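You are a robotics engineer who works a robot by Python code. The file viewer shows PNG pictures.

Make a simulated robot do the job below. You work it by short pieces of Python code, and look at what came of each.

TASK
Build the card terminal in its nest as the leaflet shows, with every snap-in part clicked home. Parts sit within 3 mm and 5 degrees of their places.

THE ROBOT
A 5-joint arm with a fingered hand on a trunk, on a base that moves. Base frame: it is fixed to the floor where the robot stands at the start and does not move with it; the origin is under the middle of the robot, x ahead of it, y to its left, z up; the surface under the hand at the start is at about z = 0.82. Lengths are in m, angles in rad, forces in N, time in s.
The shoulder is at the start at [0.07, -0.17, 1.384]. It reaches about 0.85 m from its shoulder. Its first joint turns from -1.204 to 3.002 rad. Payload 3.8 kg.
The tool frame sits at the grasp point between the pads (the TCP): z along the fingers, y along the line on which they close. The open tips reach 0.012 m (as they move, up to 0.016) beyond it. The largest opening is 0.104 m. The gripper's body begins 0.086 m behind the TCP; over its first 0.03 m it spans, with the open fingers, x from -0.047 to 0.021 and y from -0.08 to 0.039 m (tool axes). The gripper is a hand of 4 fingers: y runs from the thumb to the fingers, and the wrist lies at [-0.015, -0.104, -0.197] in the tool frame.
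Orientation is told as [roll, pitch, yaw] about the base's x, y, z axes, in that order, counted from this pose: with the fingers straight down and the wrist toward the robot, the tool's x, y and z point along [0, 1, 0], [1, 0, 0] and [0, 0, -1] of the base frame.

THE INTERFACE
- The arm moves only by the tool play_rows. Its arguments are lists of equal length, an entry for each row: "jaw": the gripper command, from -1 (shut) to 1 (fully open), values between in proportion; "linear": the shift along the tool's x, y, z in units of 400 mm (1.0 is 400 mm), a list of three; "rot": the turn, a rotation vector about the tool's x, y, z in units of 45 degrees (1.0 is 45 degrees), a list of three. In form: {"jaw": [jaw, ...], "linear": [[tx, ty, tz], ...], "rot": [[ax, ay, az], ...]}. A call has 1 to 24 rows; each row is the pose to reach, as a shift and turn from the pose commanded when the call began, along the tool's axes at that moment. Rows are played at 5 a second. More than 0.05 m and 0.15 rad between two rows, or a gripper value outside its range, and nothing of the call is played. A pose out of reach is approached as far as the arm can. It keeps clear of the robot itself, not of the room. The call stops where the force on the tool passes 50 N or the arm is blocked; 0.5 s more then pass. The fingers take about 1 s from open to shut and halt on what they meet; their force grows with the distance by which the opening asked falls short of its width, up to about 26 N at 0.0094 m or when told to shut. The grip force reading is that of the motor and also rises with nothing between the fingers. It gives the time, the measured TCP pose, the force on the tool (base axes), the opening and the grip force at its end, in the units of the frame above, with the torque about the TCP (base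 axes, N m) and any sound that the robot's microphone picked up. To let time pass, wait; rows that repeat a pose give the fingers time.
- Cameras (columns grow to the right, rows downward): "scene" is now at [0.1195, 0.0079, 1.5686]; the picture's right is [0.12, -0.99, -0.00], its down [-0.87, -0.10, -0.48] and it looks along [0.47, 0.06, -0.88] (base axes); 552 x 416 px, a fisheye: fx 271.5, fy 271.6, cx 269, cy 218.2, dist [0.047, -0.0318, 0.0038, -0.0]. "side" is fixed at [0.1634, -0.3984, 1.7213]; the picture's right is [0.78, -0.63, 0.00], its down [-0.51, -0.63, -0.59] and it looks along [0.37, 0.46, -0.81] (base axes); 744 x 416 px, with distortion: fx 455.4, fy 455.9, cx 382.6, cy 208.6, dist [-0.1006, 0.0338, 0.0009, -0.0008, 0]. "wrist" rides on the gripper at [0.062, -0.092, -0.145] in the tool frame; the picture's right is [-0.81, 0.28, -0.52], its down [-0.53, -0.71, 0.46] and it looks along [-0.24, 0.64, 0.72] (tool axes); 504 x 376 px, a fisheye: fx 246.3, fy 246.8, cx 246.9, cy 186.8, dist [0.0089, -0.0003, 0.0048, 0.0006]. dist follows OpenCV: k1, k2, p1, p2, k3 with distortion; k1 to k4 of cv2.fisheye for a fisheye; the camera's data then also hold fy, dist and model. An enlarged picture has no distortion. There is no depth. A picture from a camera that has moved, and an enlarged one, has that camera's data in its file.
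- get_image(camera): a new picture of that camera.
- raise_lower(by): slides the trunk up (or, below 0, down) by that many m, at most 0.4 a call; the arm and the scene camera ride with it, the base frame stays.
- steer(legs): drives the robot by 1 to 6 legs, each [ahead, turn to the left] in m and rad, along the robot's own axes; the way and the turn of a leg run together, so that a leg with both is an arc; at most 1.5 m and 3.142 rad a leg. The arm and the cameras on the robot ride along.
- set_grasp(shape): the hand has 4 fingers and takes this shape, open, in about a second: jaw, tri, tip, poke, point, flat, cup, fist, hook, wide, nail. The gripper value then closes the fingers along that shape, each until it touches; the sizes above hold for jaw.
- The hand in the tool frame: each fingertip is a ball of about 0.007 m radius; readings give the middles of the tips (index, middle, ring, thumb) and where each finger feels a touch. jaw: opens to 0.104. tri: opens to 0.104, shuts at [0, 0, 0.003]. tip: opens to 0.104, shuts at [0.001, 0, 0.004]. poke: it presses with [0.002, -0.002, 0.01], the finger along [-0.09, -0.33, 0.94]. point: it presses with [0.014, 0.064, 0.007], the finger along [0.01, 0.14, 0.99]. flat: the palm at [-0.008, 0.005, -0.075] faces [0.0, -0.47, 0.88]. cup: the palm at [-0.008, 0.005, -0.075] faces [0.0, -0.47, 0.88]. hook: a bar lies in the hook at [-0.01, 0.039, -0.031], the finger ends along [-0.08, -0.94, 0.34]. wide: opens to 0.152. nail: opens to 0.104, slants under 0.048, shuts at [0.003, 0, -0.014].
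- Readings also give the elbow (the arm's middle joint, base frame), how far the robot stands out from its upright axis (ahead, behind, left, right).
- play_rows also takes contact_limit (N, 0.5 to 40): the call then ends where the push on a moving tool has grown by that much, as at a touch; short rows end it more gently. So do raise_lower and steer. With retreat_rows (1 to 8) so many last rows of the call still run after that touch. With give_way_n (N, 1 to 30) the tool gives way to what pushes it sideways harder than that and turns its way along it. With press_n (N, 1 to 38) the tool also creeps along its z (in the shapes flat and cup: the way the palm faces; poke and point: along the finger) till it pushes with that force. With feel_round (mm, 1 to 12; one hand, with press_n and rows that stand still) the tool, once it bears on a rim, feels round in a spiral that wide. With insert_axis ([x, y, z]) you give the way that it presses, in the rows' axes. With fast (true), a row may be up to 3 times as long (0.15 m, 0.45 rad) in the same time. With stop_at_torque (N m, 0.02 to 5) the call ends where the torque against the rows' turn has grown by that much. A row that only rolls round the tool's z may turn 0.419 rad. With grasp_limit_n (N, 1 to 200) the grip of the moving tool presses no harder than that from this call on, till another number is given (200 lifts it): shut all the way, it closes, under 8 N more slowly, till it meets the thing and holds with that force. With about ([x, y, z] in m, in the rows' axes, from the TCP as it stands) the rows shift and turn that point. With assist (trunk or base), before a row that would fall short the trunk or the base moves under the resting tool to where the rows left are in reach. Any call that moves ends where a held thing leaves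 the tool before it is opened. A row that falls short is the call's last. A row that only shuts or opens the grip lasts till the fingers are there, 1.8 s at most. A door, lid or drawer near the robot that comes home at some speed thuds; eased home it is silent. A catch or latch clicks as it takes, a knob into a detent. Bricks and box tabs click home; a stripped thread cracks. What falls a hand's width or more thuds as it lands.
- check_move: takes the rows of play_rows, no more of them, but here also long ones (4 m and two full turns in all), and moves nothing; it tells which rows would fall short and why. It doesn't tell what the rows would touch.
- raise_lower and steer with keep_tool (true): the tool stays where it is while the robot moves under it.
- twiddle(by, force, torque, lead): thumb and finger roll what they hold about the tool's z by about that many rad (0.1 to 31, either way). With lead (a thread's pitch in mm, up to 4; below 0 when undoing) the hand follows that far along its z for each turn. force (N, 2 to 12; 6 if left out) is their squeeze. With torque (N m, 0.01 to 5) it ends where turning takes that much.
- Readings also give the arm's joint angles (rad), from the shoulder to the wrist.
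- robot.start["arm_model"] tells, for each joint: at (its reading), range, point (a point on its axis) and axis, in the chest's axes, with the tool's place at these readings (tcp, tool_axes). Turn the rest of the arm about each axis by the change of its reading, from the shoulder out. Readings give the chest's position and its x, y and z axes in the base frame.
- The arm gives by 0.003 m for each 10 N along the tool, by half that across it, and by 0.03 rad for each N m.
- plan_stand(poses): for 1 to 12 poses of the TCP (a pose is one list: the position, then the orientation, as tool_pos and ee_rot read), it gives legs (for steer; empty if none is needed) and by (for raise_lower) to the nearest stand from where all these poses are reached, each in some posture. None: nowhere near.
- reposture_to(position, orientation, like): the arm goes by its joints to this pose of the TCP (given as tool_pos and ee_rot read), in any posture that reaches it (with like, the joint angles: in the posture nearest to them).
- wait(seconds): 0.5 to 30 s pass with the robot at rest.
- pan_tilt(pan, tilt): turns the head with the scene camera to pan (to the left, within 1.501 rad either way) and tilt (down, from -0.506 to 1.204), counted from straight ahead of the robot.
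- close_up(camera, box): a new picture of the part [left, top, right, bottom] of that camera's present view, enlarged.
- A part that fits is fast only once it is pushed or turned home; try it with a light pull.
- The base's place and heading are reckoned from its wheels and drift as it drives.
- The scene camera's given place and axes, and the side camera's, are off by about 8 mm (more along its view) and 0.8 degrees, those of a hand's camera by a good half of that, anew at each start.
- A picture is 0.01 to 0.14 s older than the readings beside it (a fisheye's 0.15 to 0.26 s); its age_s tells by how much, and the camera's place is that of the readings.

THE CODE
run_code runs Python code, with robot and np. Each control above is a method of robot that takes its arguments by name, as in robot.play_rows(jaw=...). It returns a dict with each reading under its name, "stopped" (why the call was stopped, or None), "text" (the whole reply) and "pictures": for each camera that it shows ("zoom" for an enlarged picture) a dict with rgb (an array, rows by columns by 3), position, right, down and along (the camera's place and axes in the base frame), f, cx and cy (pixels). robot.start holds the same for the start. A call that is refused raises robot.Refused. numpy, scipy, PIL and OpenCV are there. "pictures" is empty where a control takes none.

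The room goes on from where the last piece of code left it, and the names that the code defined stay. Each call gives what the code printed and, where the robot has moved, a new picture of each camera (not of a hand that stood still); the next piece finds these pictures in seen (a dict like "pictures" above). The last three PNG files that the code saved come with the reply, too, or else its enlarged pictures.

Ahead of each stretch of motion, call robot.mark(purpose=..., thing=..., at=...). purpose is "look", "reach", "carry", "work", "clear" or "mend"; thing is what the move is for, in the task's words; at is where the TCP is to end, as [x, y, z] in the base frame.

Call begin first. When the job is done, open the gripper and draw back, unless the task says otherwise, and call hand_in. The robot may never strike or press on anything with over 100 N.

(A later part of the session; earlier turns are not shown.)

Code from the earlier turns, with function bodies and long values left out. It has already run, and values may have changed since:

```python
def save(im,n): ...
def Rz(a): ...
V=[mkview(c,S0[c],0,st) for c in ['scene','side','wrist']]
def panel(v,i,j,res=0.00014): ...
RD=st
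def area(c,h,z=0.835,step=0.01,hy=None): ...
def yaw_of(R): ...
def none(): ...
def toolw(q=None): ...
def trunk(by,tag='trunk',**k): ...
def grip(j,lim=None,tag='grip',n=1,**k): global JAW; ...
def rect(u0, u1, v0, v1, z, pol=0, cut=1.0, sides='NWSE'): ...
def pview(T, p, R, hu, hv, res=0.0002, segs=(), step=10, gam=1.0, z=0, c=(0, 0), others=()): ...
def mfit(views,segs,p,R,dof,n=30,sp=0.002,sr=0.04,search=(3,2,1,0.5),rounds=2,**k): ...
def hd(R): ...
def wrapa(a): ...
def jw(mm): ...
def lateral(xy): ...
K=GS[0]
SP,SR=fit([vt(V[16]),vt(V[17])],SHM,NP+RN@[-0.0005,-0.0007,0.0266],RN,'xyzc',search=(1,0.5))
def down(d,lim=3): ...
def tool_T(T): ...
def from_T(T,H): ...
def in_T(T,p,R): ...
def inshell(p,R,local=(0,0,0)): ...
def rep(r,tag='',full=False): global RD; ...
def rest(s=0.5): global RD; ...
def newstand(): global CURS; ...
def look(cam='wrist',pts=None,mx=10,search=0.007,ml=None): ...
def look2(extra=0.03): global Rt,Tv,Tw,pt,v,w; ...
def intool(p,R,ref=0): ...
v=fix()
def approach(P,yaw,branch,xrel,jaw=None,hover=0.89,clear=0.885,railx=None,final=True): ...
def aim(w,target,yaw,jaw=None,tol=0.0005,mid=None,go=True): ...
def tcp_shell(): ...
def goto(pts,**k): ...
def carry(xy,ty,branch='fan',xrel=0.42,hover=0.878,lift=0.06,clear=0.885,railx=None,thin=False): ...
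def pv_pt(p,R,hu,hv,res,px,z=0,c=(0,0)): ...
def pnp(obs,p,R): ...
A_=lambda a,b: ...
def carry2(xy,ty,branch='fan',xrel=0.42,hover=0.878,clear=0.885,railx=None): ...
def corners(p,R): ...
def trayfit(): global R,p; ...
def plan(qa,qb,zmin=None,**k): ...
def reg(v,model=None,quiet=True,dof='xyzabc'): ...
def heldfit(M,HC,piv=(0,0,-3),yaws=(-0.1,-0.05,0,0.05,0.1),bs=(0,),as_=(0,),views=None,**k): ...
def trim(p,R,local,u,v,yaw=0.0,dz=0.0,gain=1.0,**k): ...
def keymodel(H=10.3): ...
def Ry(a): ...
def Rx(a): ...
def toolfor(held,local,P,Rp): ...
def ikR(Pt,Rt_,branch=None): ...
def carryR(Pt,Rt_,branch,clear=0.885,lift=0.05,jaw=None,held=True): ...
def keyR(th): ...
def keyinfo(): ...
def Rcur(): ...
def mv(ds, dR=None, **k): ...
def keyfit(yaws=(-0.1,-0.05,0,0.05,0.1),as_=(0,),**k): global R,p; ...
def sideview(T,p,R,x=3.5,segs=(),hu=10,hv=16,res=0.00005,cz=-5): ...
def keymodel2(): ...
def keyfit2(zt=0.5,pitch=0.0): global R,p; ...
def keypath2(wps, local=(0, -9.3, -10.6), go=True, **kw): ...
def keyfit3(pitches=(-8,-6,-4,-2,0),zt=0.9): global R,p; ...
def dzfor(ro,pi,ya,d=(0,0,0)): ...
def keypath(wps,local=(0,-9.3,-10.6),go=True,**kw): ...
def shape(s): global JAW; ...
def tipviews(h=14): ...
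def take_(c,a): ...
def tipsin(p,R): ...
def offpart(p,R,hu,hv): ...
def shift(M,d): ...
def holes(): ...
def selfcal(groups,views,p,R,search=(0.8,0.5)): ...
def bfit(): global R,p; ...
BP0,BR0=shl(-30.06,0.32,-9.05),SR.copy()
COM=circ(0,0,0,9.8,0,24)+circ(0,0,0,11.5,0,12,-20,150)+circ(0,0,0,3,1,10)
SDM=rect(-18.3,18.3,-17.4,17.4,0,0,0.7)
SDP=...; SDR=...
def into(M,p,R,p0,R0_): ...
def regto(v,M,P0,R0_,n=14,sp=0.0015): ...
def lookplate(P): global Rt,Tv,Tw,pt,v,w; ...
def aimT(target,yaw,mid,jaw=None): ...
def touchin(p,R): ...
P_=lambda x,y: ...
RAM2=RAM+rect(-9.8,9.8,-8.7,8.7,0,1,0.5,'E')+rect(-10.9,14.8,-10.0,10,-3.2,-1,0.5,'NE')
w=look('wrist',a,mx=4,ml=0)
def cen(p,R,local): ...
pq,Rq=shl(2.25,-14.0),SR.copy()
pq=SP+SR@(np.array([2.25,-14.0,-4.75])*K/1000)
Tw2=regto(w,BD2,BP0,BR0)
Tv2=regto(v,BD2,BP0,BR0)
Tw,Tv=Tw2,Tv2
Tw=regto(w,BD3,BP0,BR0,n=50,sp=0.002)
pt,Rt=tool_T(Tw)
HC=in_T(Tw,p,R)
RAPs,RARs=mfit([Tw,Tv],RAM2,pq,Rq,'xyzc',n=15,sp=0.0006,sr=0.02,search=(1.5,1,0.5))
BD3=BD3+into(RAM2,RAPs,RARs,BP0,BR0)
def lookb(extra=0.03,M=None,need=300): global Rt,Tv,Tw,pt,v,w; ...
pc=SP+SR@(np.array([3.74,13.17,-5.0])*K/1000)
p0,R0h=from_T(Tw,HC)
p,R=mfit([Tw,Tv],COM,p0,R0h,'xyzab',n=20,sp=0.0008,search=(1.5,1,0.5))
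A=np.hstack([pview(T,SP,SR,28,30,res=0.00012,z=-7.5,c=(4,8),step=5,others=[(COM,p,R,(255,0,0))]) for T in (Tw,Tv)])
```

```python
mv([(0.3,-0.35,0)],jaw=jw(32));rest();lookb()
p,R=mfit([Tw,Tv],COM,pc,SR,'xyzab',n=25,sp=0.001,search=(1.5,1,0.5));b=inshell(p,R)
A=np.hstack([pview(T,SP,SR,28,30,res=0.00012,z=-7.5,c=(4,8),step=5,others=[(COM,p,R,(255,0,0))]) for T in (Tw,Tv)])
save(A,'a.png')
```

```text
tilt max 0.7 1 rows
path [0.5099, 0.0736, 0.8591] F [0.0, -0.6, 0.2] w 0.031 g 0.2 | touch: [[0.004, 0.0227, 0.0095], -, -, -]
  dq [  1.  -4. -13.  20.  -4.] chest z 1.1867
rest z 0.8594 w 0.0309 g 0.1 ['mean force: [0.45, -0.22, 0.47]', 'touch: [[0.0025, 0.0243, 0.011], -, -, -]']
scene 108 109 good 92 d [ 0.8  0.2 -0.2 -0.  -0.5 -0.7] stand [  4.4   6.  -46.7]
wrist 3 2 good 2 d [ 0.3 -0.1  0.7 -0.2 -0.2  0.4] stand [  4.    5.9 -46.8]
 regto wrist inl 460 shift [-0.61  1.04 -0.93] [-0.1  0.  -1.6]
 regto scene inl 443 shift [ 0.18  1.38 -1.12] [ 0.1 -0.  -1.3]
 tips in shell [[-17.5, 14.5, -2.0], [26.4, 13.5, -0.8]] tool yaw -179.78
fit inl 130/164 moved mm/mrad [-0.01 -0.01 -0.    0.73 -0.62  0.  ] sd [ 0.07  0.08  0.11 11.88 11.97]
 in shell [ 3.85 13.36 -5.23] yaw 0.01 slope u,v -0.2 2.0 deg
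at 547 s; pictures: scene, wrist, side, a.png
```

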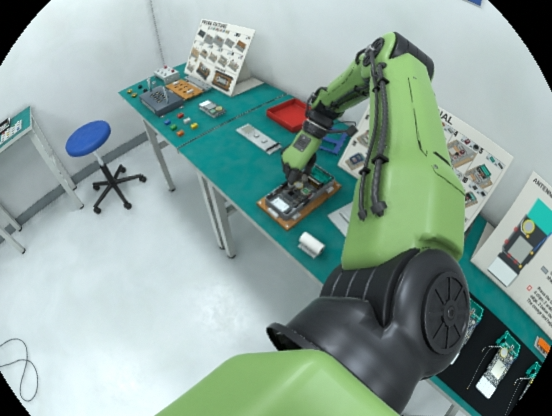

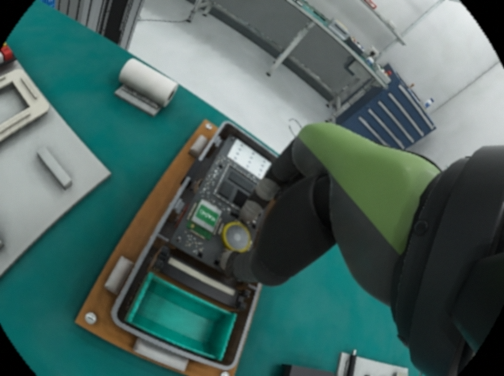

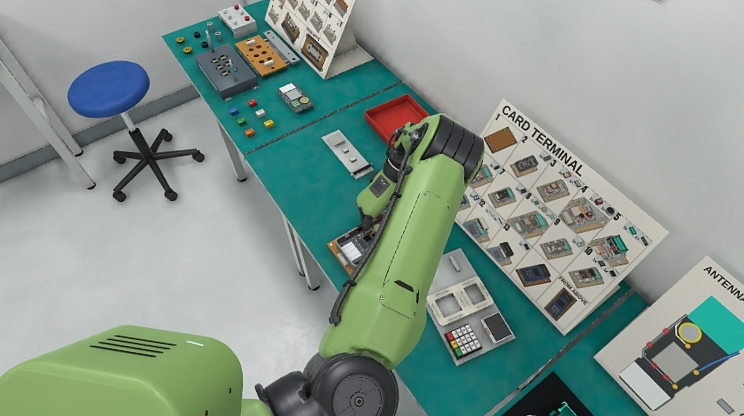

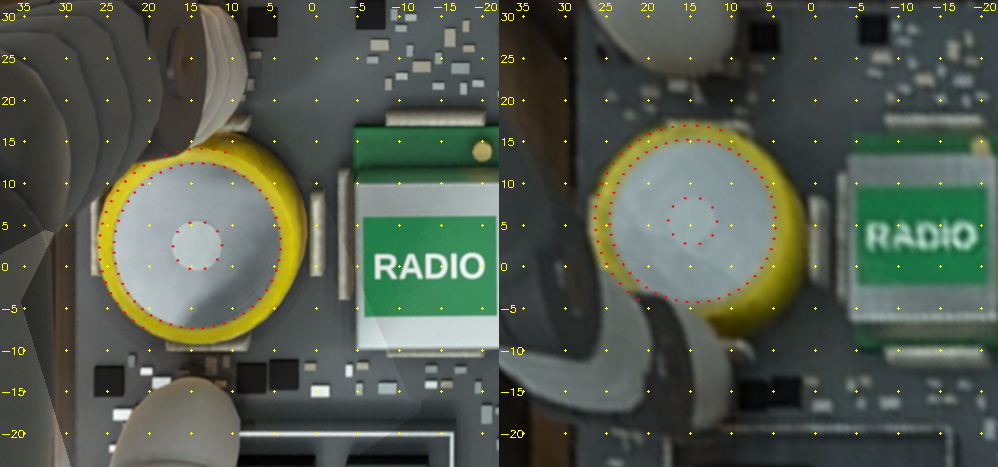

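```python
robot.mark(purpose='work',thing='coin cell',at=[float(x) for x in SP+SR@np.array([0.004,0.013,0.005])])
mv([(0,0,4.0),(0,0,7.0)],step=0.004)
grip(-1,9)
r=down(0.008,13);r=rest()
none()
```

```text
tilt max 0.4 3 rows
path [0.5102, 0.0731, 0.8668] F [-0.1, -0.7, -0.2] w 0.0327 g 0.0 
  dq [-10.  -4.  -7.   3.  -8.] chest z 1.1901
grip [0.5105, 0.0735, 0.8668] F [-0.3, 0.2, -0.5] w 0.0 g 8.5 | mean force: [-0.07, -0.09, 0.07]
  tips [[2.1, 4.5, 4.1], [-8.8, -3.8, -48.1], [-25.4, -6.7, -56.2], [0.0, -7.2, 2.6]]
trunk [0.5108, 0.0736, 0.8619] F [-0.6, -2.0, 12.7] w 0.0 g 9.3 | touch: [-, -, -, [0.0037, -0.0065, 0.0079]] | heard: snap
  chest z 1.1821 moved -0.0079 dq [ -5.   0. -17.  17.  -3.]
rest z 0.862 w 0.0 g 9.0 ['mean force: [0.45, -1.71, 10.86]']
at 552 s; pictures: scene, wrist, side
```

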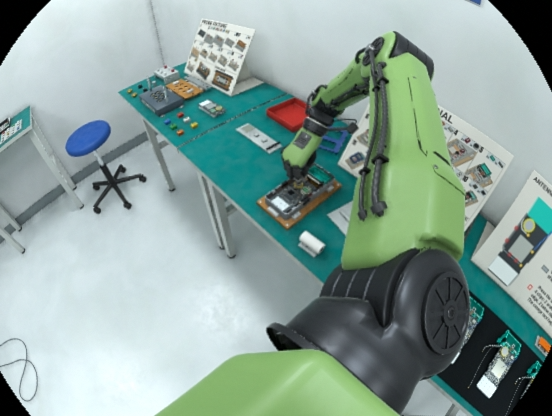

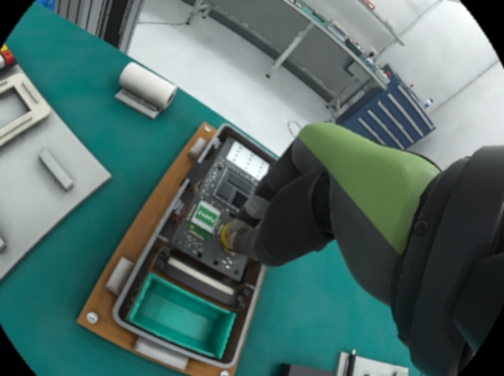

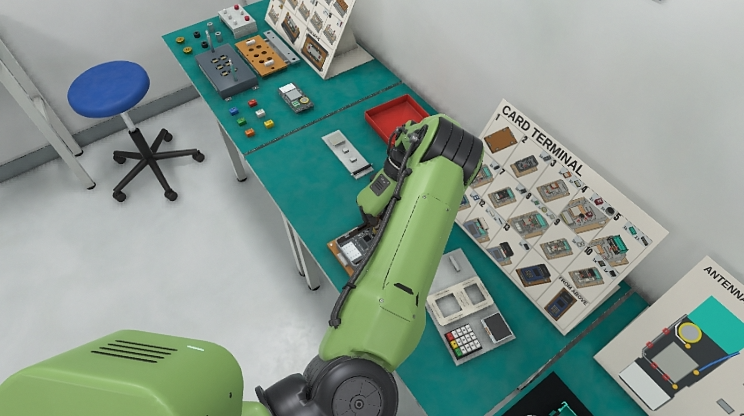

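```python
import glob
print([f for f in glob.glob('*.png') if 'zoom' not in f][:80])
none()
```

```text
['a.png', 'c.png', 'n.png', 'b.png']
at 552 s; pictures: none, as the robot has not moved
```

```python
ims=[panel(V[0],i,j) for i,j in [(1,1),(1,2),(1,3),(1,4),(2,0),(2,1),(2,2),(2,3)]]
print([m.shape for m in ims])
save(np.vstack([np.hstack(ims[:2]),np.hstack(ims[2:4])]),'a.png');save(np.vstack([np.hstack(ims[4:6]),np.hstack(ims[6:8])]),'b.png')
```

```text
[(643, 601, 3), (643, 601, 3), (643, 601, 3), (643, 601, 3), (643, 601, 3), (643, 601, 3), (643, 601, 3), (643, 601, 3)]
at 552 s; pictures: a.png, b.png
```

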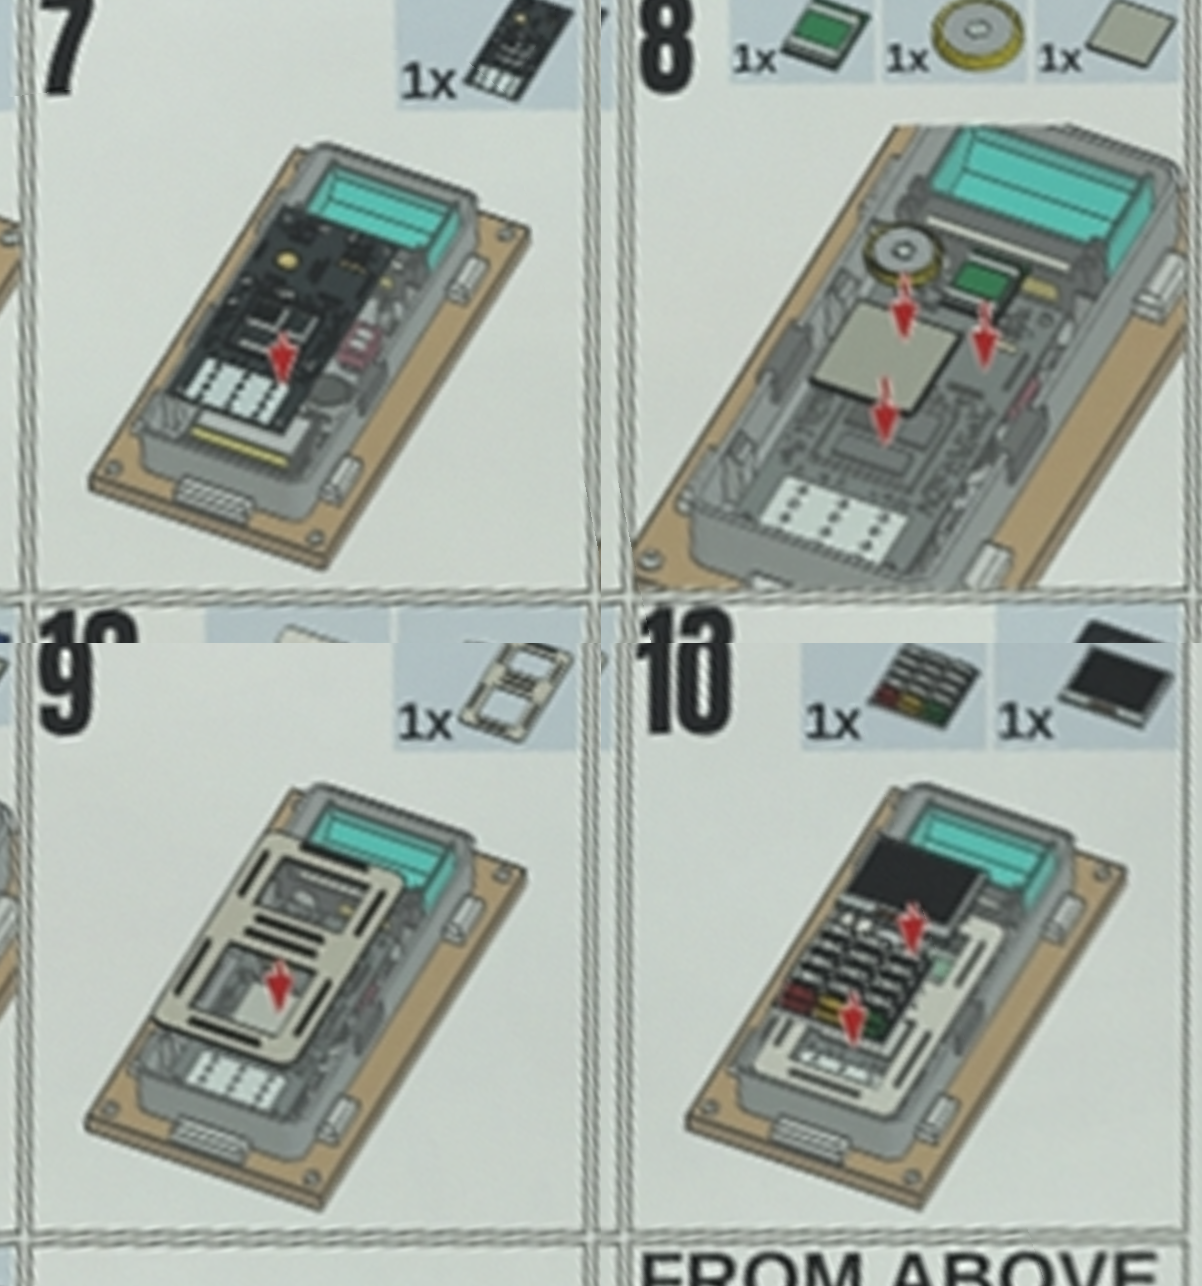

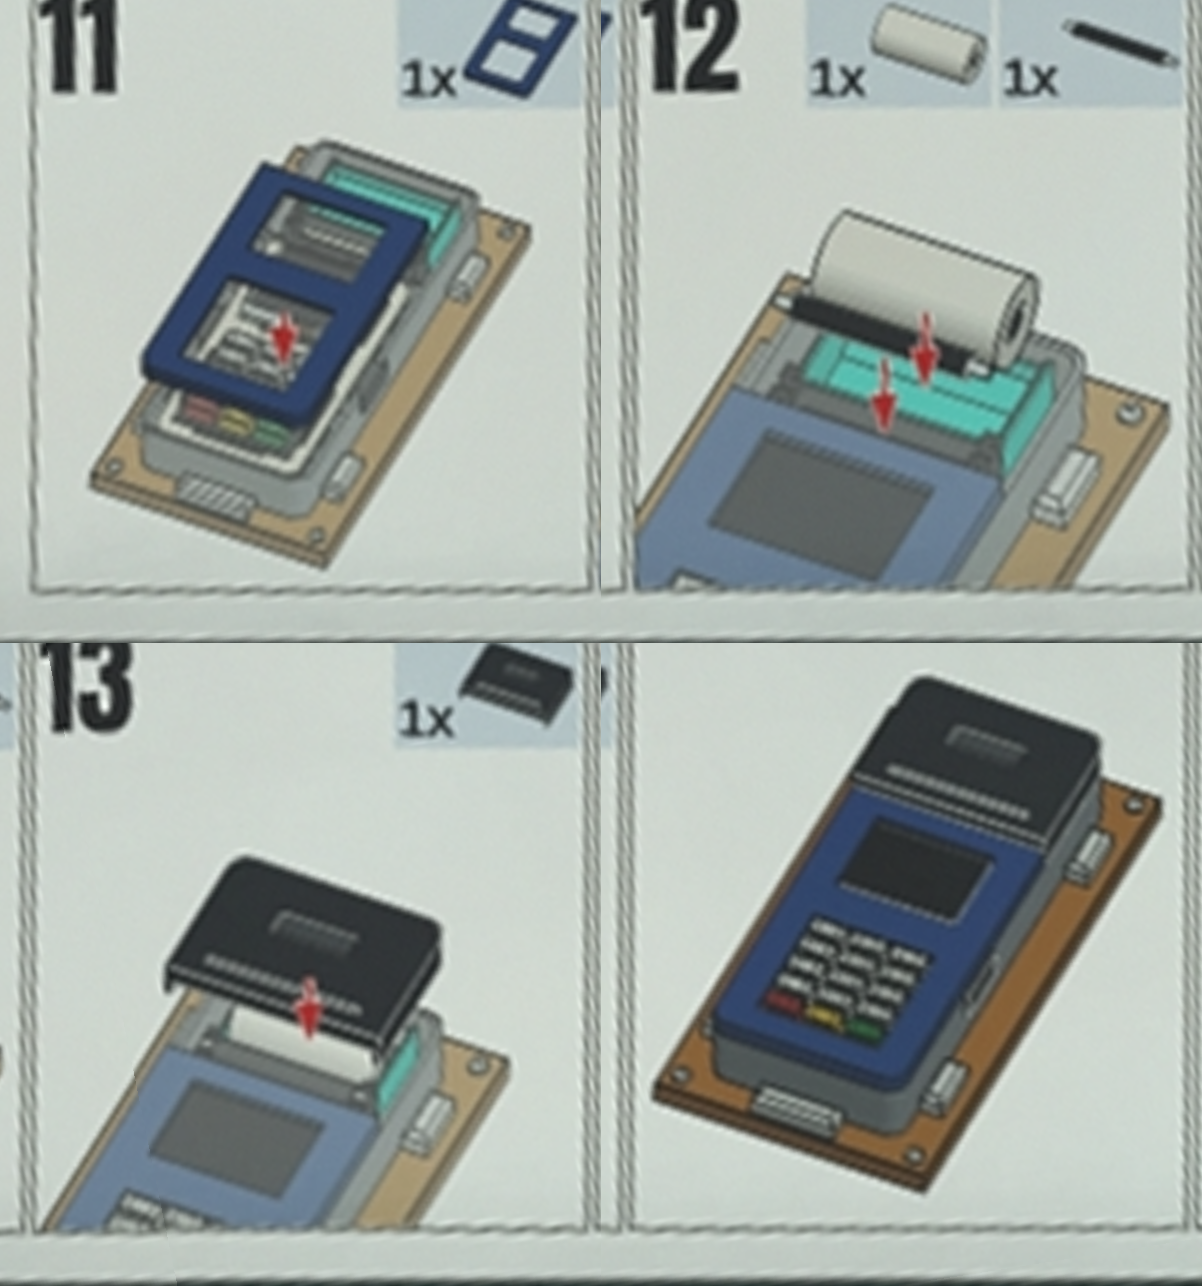

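```python
robot.mark(purpose='reach',thing='shield can',at=[float(x) for x in SDP])
print(lateral(SDP),np.degrees(hd(SDR)))
approach(SDP,hd(SDR)+np.pi,'fan',0.41,jaw=jw(50),hover=0.866,clear=0.886)
lookplate(SDP)
p,R=mfit([Tw,Tv],SDM,SDP,SDR,'xyzc',n=10,sp=0.001,search=(2,1,0.5));print(p,SDP,np.degrees(hd(R)));tipsin(p,R)
save(np.hstack([pview(T,p,R,30,30,res=0.0001,segs=SDM,step=5) for T in (Tw,Tv)]),'a.png')
```

```text
-0.5405041982621145 -4.587086597141298
trunk [0.5103, 0.0745, 0.8906] F [0.9, -0.4, -0.7] w 0.0 g 9.4 
  chest z 1.2147 moved 0.0327 dq [ -7.  -2. -12.  14.  -6.]
drive 0.310 turn 0.000 lat 0.002
steer [0.5113, 0.3896, 0.8924] F [-0.4, -0.6, 0.3] w 0.0 g 8.6 
  odo [0.0501, -0.0221, 1.574] chest [0.0525, -0.0237, 1.2141] q [-1.065, 2.138, 0.0, 1.206, 0.0, 1.171, 0.749]
rest z 0.8929 w 0.0 g 8.9 ['mean force: [-0.1, -0.04, -0.29]']
fix 190 184 204 good 192 stand [  3.6  -2.4 -49.6] chest [ 0.0555 -0.0268  1.2144] heading 87.2
5 rows; min [ 0.4134 -0.5377 -0.3166] max [ 0.4182 -0.4639 -0.2532] tilt 0.0
goal rel [ 0.4134 -0.5377] psi 88.2 [-1.0754  2.1142  0.8284  1.5219  0.7423] z 0.961 zmin 0.898 slope [ 2.314 -1.674]
arm [0.5918, 0.3905, 0.9607] F [0.2, 0.0, 0.2] w 0.0495 g 0.1 
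  dq [-9.  1. -9. 12. -4.] chest z 1.2144
trunk [0.5901, 0.3906, 0.8663] F [-0.1, 0.3, 0.3] w 0.0495 g 0.1 
  chest z 1.1208 moved -0.0936 dq [-9.  3. -6.  7. -4.]
rest z 0.8657 w 0.0495 g 0.0 ['mean force: [0.08, -0.3, -0.17]']
scene 194 198 good 185 d [-0.5 -0.5  0.4 -0.  -1.3 -1.8] stand [  3.8  -2.3 -50.1]
wrist 20 19 good 11 d [ 0.7 -0.8  1.2  0.3 -0.8 -0.1] stand [  3.2  -2.5 -50.2]
 regto wrist inl 521 shift [0.31 0.47 0.39] [-0.2  0.2  0.5]
fit inl 169/272 moved mm/mrad [ 0.   0.   0.   0.   0.  -0.1] sd [0.05 0.05 0.06 3.61]
[0.6147 0.3606 0.8342] [0.6129 0.3596 0.8367] -4.44868883173255
 tips in part [[-34.2, -3.7, 27.8], [29.6, -4.0, 28.7]]
at 562 s; pictures: scene, wrist, side, a.png
```

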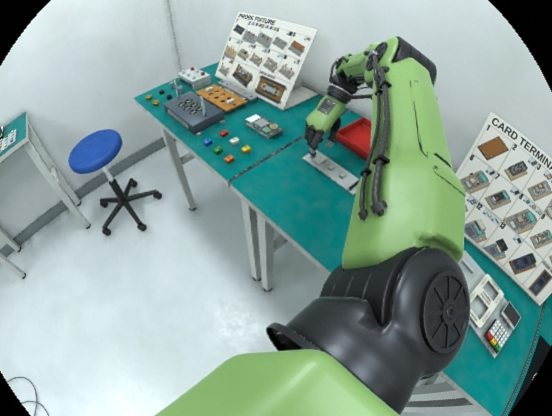

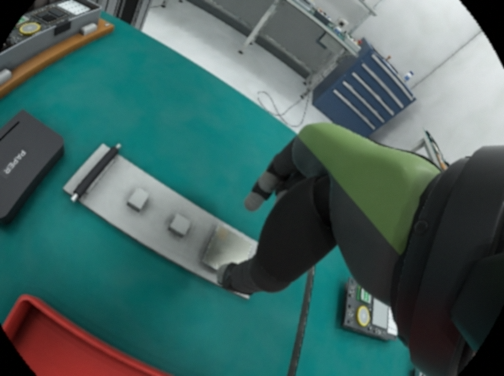

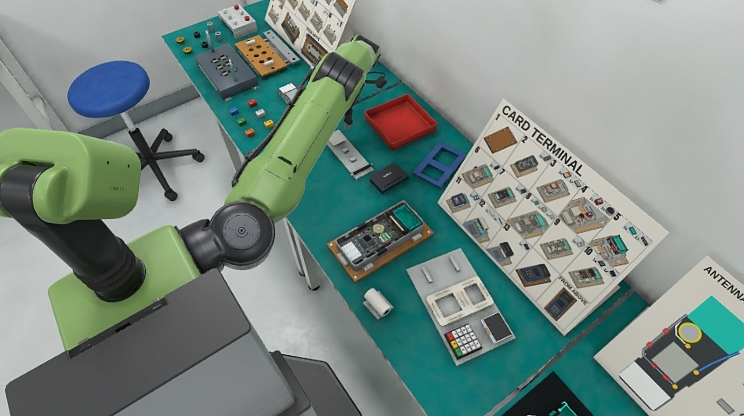

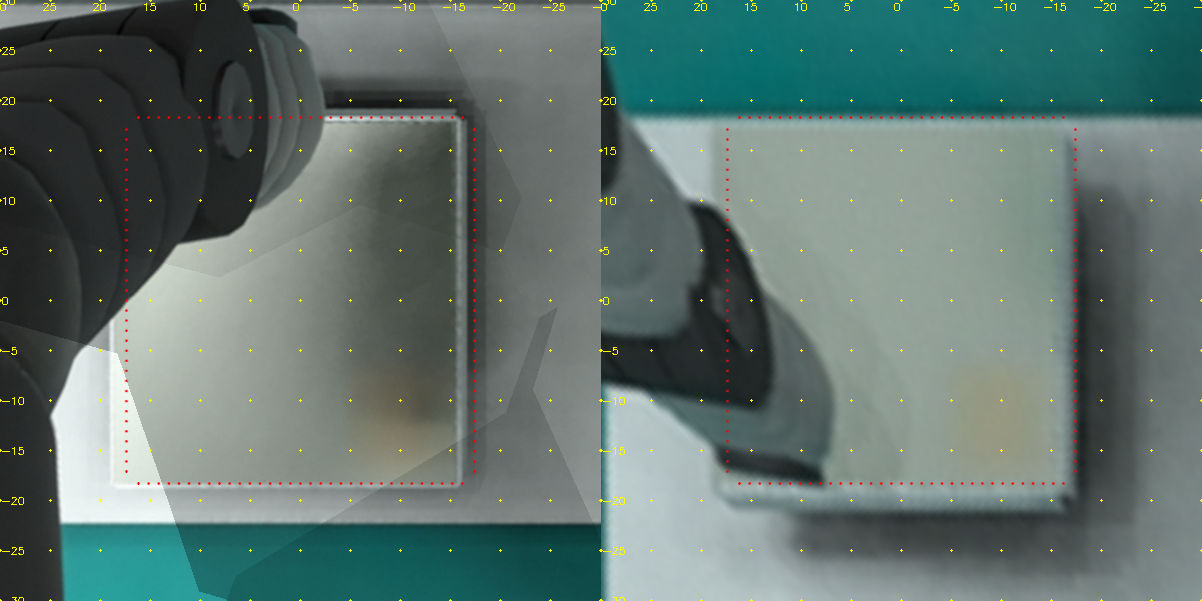

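```python
p=p+R@np.array([-0.00027,0.0014,0]);SDP,SDR=p.copy(),R.copy()
def corners(T,p,R,hu,hv,z=0,s=5,res=0.00004):
    return np.vstack([np.hstack([pview(T,p,R,s,s,res=res,step=1,z=z,c=(a,b)) for b in (hv,-hv)]) for a in (hu,-hu)])
def crn(T,p,R,cs,z=0,s=4,res=0.00003):
    o=[]
    for c in cs:
        im=pview(T,p,R,s,s,res=res,step=2,z=z,c=c);o.append(im)
    return np.hstack(o)
cs=[(18,-17),(-18,-17),(-18,17),(18,17)]
FP=BP0+BR0@(np.array([-6.9,0.4,1.7])*K/1000)
save(np.vstack([crn(Tw,SDP,SDR,cs),crn(Tv,SDP,SDR,cs),crn(Tw2,FP,BR0,cs),crn(Tv2,FP,BR0,cs)]),'a.png')
print((Tw[0]['position']-SDP)@SDR,(Tv[0]['position']-SDP)@SDR,(Tw2[0]['position']-FP)@BR0,(Tv2[0]['position']-FP)@BR0)
```

```text
[ 0.0872 -0.0645  0.1779] [-0.4681 -0.3316  0.4926] [ 0.1335 -0.0489  0.1785] [-0.3518 -0.303   0.5654]
at 562 s; pictures: a.png
```

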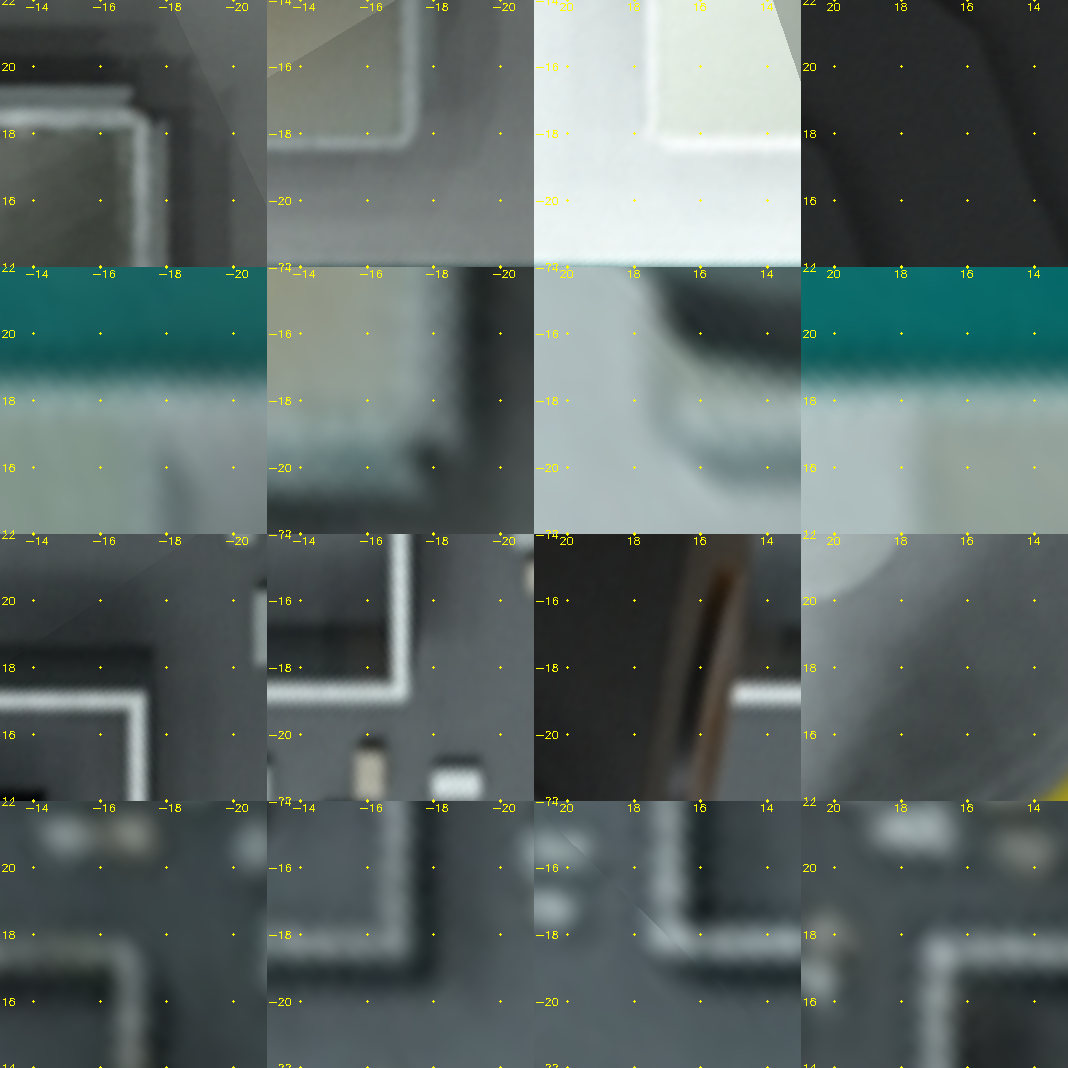

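```python
SDP=SDP+SDR@np.array([0.00007,0.00003,0])
SDM2=[(np.array(a,float),np.array(b,float),0) for a,b in [((18.05,-16,0),(18.05,16,0)),((-18.05,-16,0),(-18.05,16,0)),((-17,17.0,0),(17,17.0,0)),((-17,-17.0,0),(17,-17.0,0))]]
z=aimT(SDP,hd(SDR)+np.pi,(0.5,0,3.7),jaw=jw(47));zt=SDP[2]-0.0011
print(z,zt)
r=down(z-zt,2.5);rest();lookplate(SDP)
tipsin(SDP,SDR);print(np.round(np.array(RD['fingertips'])[[0,3]]*1000,1))
save(np.hstack([pview(T,SDP,SDR,35,30,res=0.00012,segs=SDM2) for T in (Tw,Tv)]),'a.png')
```

```text
nudge [3.58 6.06] yaw -0.18 dz 21.59
nudge [0.5939, 0.3962, 0.8865] F [-0.5, -0.1, -0.1] w 0.0474 g 0.1 
  dq [-7.  0. -3.  2. -1.]
0.883747564128167 0.8330586013505046
trunk [0.5931, 0.3956, 0.8374] F [0.4, 0.7, -1.1] w 0.0474 g 0.0 
  chest z 1.0701 moved -0.0507 dq [-7. -1. -1. -0. -3.]
rest z 0.8371 w 0.0474 g 0.0 ['mean force: [0.0, 0.14, 0.29]']
scene 182 191 good 178 d [ 0.4 -0.2  0.2 -0.  -1.3 -1.8] stand [  3.2  -2.9 -49.8]
wrist 4 5 good 4 d [ 0.1  1.4 -0.4  0.9 -0.5 -0.2] stand [  2.8  -2.6 -49.1]
 regto wrist inl 491 shift [0.01 0.16 0.08] [0.2 0.3 2. ]
 tips in part [[-30.7, -0.7, -0.8], [32.2, -0.4, 0.2]]
[[  0.7  30.9   4.1]
 [  0.1 -32.5   3. ]]
at 568 s; pictures: scene, wrist, side, a.png
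```

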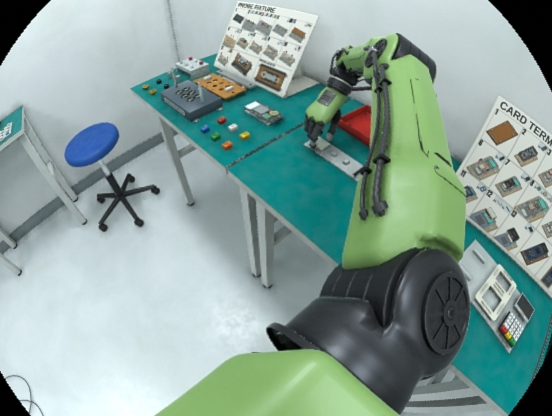

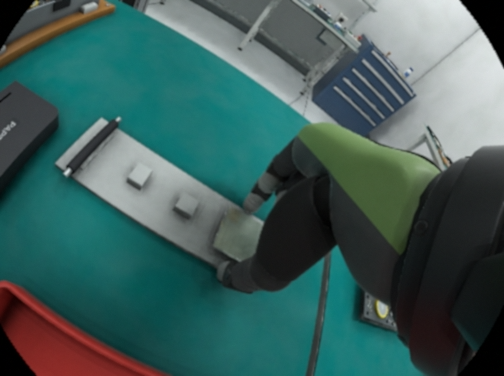

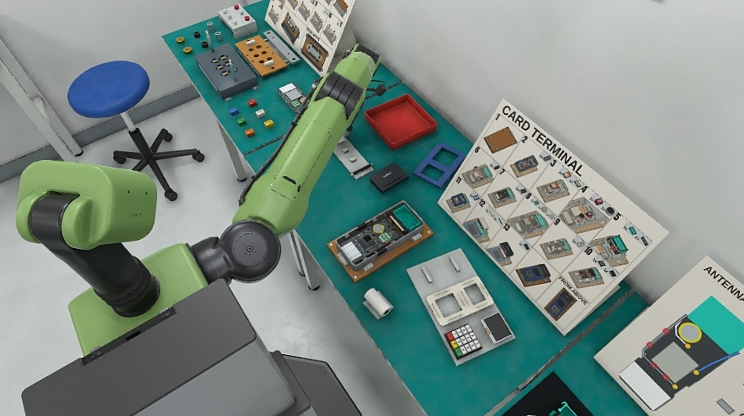

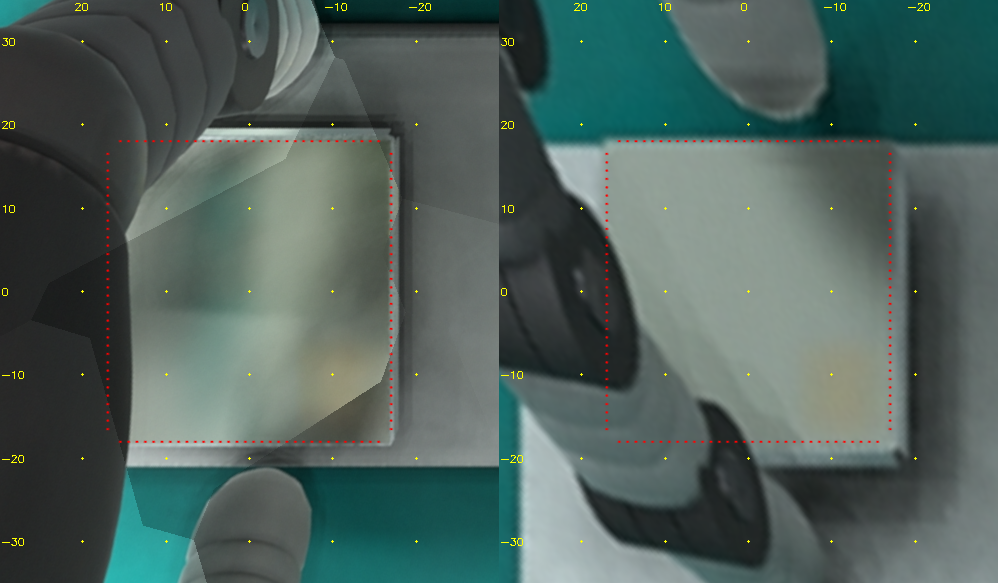

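```python
mv([(-0.5,0.4,-1.0)])
grip(-1,6);rest();lookplate(SDP)
tipsin(SDP,SDR);touchin(SDP,SDR);print(np.round(np.array(RD['fingertips'])[[0,3]]*1000,1))
save(np.hstack([pview(T,SDP,SDR,35,30,res=0.00012,segs=SDM2) for T in (Tw,Tv)]),'a.png')
```

```text
tilt max 0.1 1 rows
path [0.5932, 0.396, 0.8352] F [-0.1, -0.2, 0.6] w 0.0474 g 0.1 
  dq [-9. -1.  1. -2. -3.] chest z 1.0701
grip [0.5923, 0.3974, 0.836] F [-0.9, 0.2, 0.2] w 0.0304 g 5.1 | mean force: [-0.18, -0.13, 0.29]
  tips [[1.0, 17.3, 2.7], [-9.3, -4.5, -48.8], [-24.8, -6.8, -56.4], [0.5, -22.0, 2.4]]
rest z 0.8357 w 0.0262 g 6.4 ['mean force: [-0.09, 0.06, 0.18]', 'touch: [[0.0003, 0.0092, 0.0043], -, -, [0.0005, -0.0144, 0.0048]]']
scene 178 189 good 175 d [ 0.5 -0.2  0.1 -0.  -1.3 -1.8] stand [  3.1  -2.9 -49.8]
wrist 5 5 good 3 d [ 0.7 -0.7 -0.2  0.5  0.2 -1.2] stand [  4.   -2.7 -49.1]
 regto wrist inl 469 shift [1.14 0.87 0.56] [-0.4  0.  -4.1]
 tips in part [[-16.6, -0.5, -1.1], [16.7, 0.8, -0.2]]
 touches in part [[-11.4, -0.3, -2.3], None, None, [12.0, -0.5, -2.8]]
[[  0.5  14.4   3.1]
 [ -0.8 -19.1   2.2]]
at 570 s; pictures: scene, wrist, side, a.png
```

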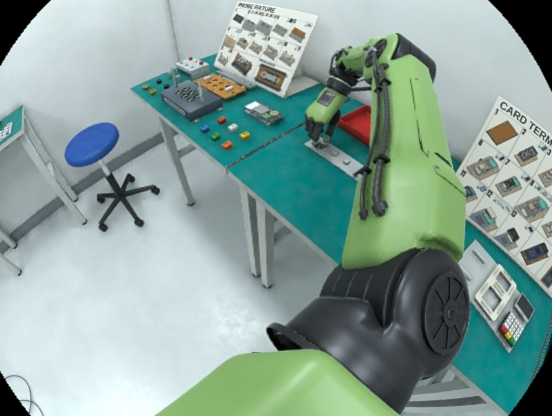

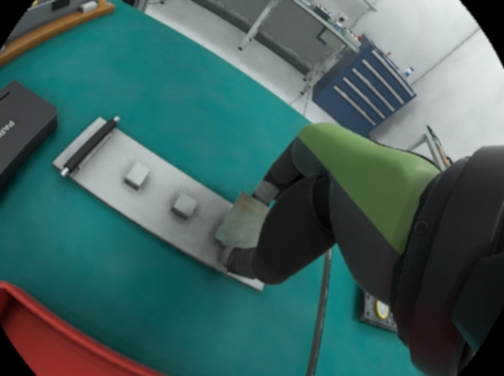

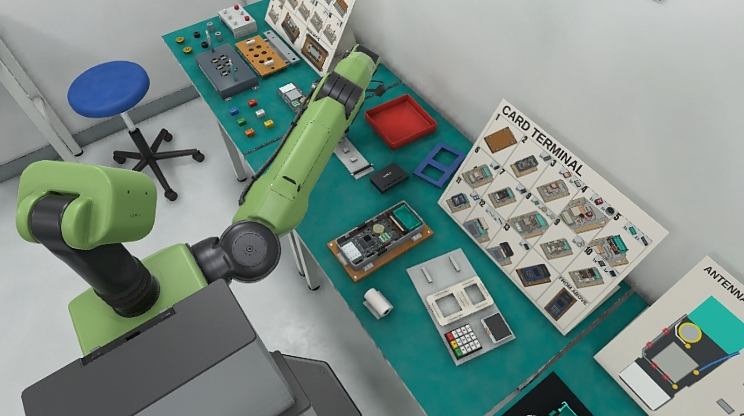

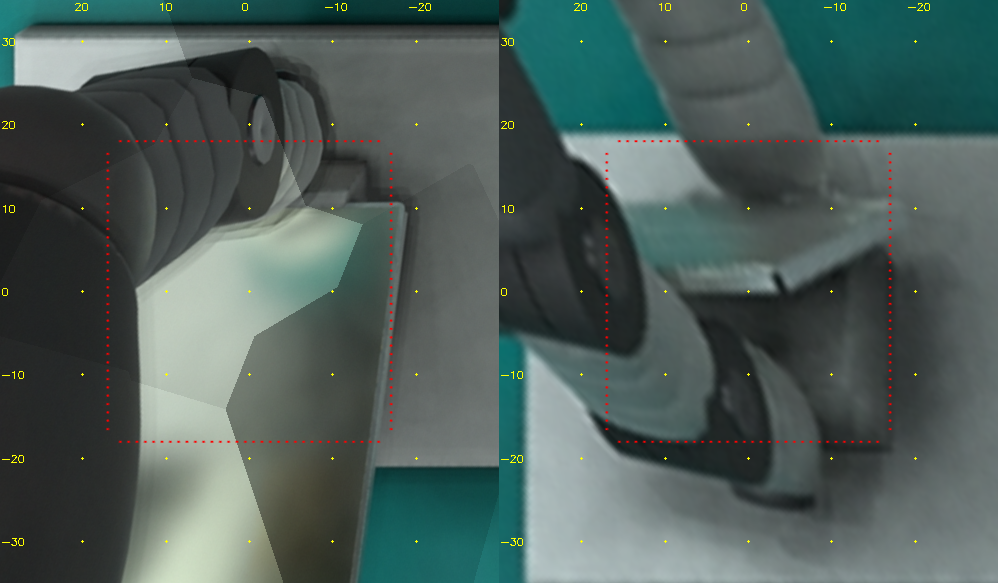

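```python
A=np.hstack([pview(T,SDP,SDR,45,40,res=0.00013,step=10) for T in (Tw,Tv)])
save(A,'a.png')
r=robot.close_up(camera='wrist',box=[195,175,295,275]);save(r['pictures']['zoom']['rgb'],'b.png')
```

```text
at 570 s; pictures: a.png, b.png
```

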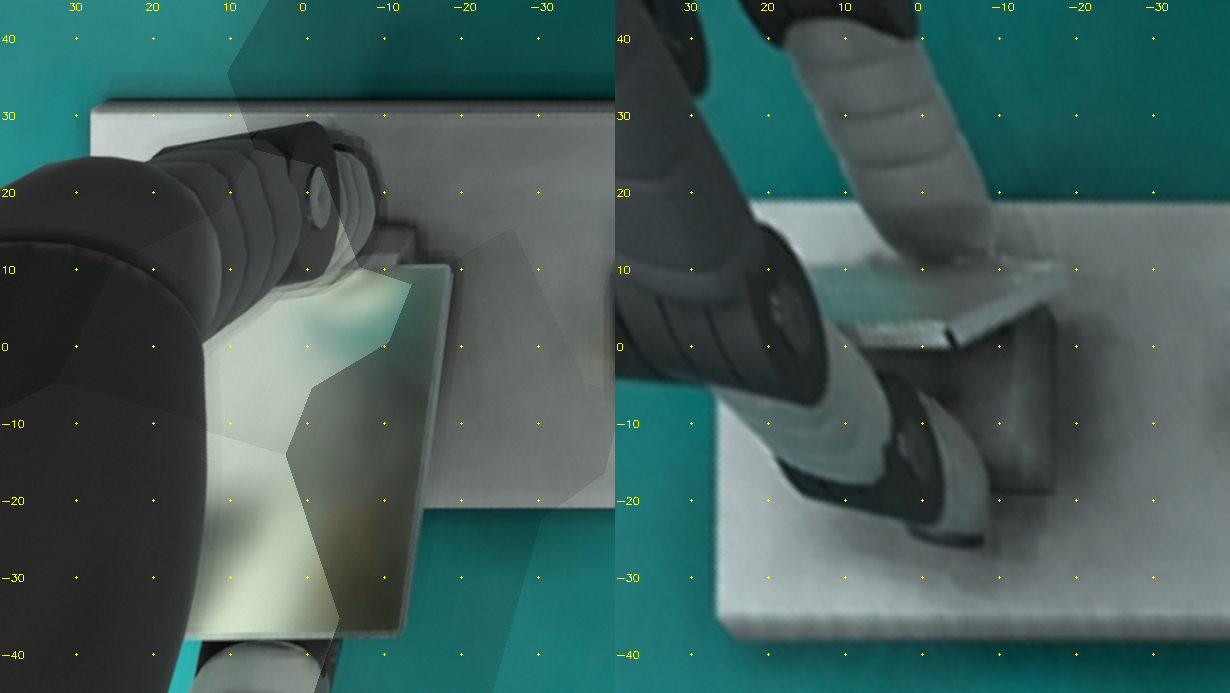

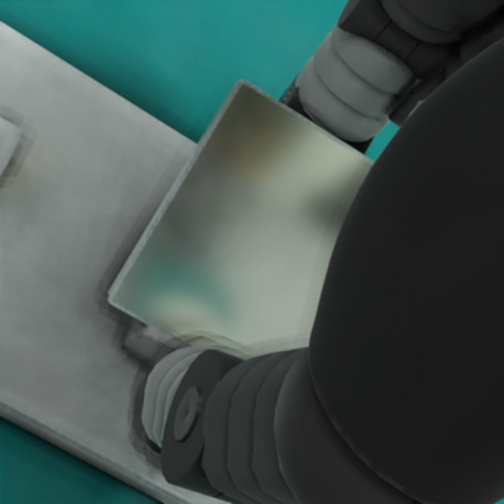

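```python
robot.mark(purpose='mend',thing='shield can',at=[float(x) for x in toolw()[0]])
js=[jw(a) for a in (23,27,31,35,39,43)]
r=rep(robot.play_rows(jaw=js,linear=[[0,0,0]]*len(js),rot=[[0,0,0]]*len(js)),'open');JAW=js[-1]
rest();lookplate(SDP);tipsin(SDP,SDR)
A=np.hstack([pview(T,SDP,SDR,45,40,res=0.00013,step=10,segs=SDM2) for T in (Tw,Tv)])
save(A,'a.png')
```

```text
open [0.5935, 0.3965, 0.8344] F [-0.2, -0.6, -0.6] w 0.0421 g 0.1 | mean force: [0.1, 0.19, 0.89]
rest z 0.8344 w 0.0417 g 0.1 ['mean force: [0.47, -0.01, -0.38]']
scene 181 190 good 176 d [ 0.3 -0.2  0.2 -0.  -1.3 -1.8] stand [  3.2  -2.8 -49.9]
wrist 4 5 good 3 d [ 0.8 -0.8 -0.2  0.6  0.2 -1.2] stand [  4.1  -2.7 -49.1]
 regto wrist inl 433 shift [1.01 0.9  0.61] [-0.3  0.1 -3.2]
 tips in part [[-30.1, -0.1, -2.8], [27.4, -1.0, -1.3]]
at 573 s; pictures: scene, wrist, side, a.png
```

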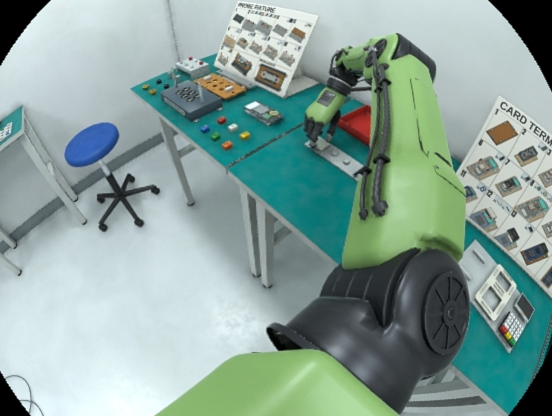

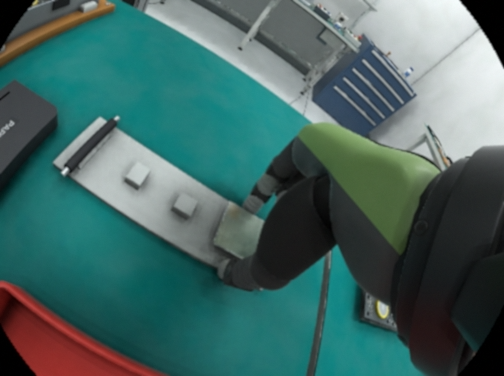

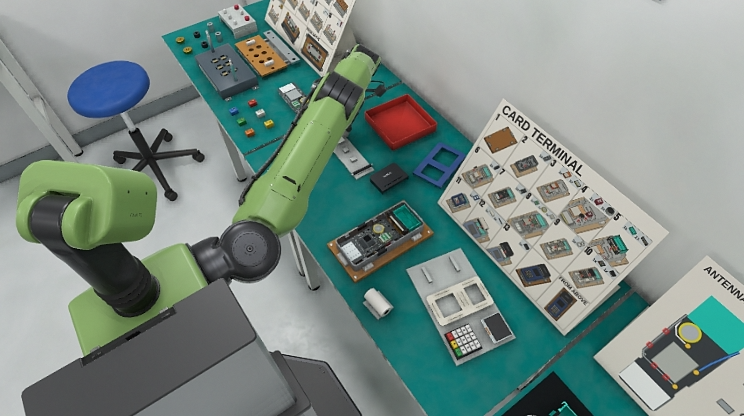

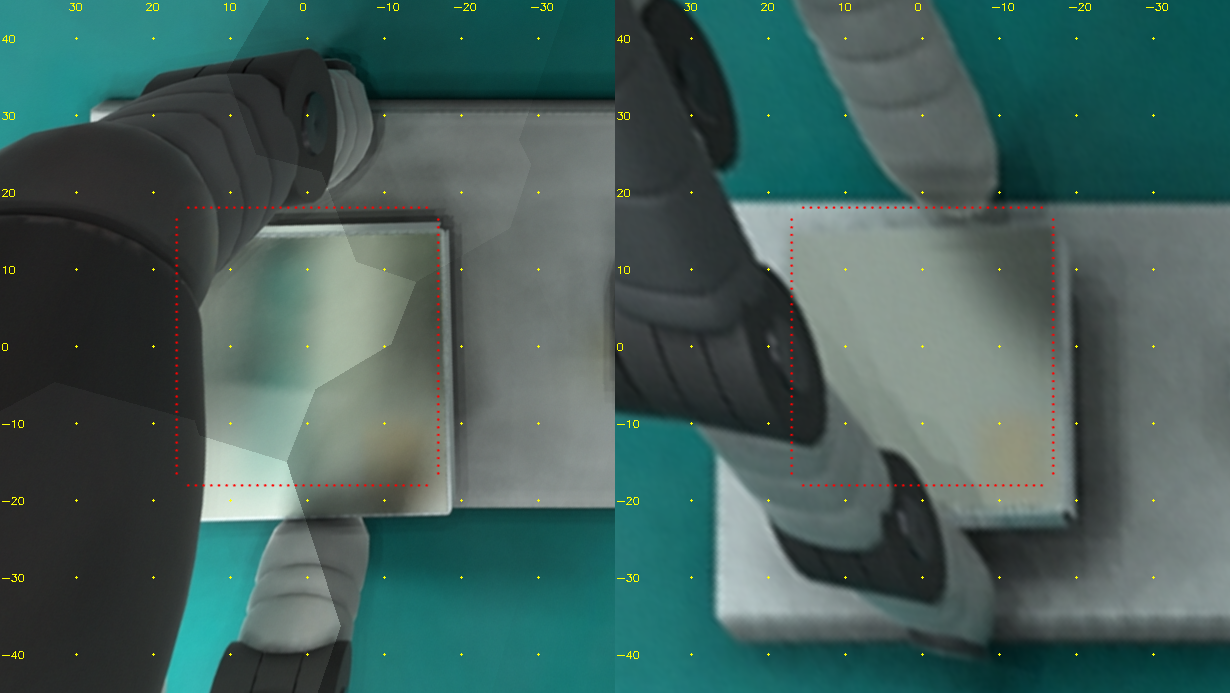

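```python
SDP=SDP+SDR@np.array([-0.0033,-0.0006,0]);SDR=SDR@Rz(np.radians(1.5))
trunk(0.008);shape('nail');grip(jw(45));rest();lookplate(SDP);tipsin(SDP,SDR)
print(np.round(np.array(RD['fingertips'])[[0,3]]*1000,1))
def boxm(hu,hv,h,cut=1.0):
    return rect(-hu,hu,-hv,hv,0,0,cut)+rect(-hu,hu,-hv,hv,-h,0,cut)
SDM3=boxm(18.6,17.55,2.2)
def silmask(p,R):
    def m(T,P):
        L=(P-p)@R;c=(T[0]['position']-p)@R
        isu=np.abs(np.abs(L[:,0])-0.0186*K)<0.0004+0*L[:,0];isu=np.abs(L[:,0])/0.0186>np.abs(L[:,1])/0.01755
        near=np.where(isu,np.sign(L[:,0])==np.sign(c[0]),np.sign(L[:,1])==np.sign(c[1]));low=L[:,2]<-0.001
        return near==low
    return m
p,R=mfit([Tw,Tv],SDM3,SDP,SDR,'xyc',n=10,sp=0.0005,sr=0.01,search=(0.8,0.5),mask=silmask(SDP,SDR));print(p-SDP,np.degrees(hd(R)))
A=np.hstack([pview(T,p,R,28,28,res=0.0001,step=10,segs=SDM3) for T in (Tw,Tv)])
save(A,'a.png')
```

```text
trunk [0.5922, 0.3961, 0.8428] F [0.1, 0.7, 0.8] w 0.0417 g 0.0 
  chest z 1.0752 moved 0.0051 dq [-5. -0. -7. 12.  1.]
shape [0.5925, 0.3961, 0.8425] F [0.7, -1.2, -0.2] w 0.0979 g 0.1 
[[0.5, 57.8, 2.1], [-8.7, -4.2, -48.0], [-24.7, -6.8, -56.4], [0.6, -58.3, 2.3]]
grip [0.5925, 0.3962, 0.8425] F [0.8, 0.4, 0.7] w 0.0443 g 0.0 | mean force: [-0.04, -0.05, 0.06]
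  tips [[1.3, 30.7, -14.2], [-8.7, -4.2, -48.0], [-24.7, -6.8, -56.4], [0.5, -30.1, -14.7]]
rest z 0.8425 w 0.0446 g 0.1 ['mean force: [-0.27, -0.01, 0.2]']
scene 183 191 good 172 d [-0.1 -0.4  0.3 -0.  -1.4 -1.9] stand [  3.4  -2.8 -49.9]
wrist 8 8 good 5 d [ 0.9 -0.8  0.7  0.5 -0.5 -0.2] stand [  3.1  -2.8 -49.2]
 regto wrist inl 452 shift [1.32 1.03 0.74] [-0.5  0.1 -4.7]
 tips in part [[-28.7, 0.1, 22.7], [31.6, -0.7, 23.1]]
[[  1.3  30.7 -14.2]
 [  0.5 -30.1 -14.7]]
fit inl 171/544 moved mm/mrad [ 0.   -0.03  0.    0.    0.   -0.38] sd [0.05 0.05 3.52]
[0.0003 0.0004 0.    ] -2.793600553630535
at 577 s; pictures: scene, wrist, side, a.png
```

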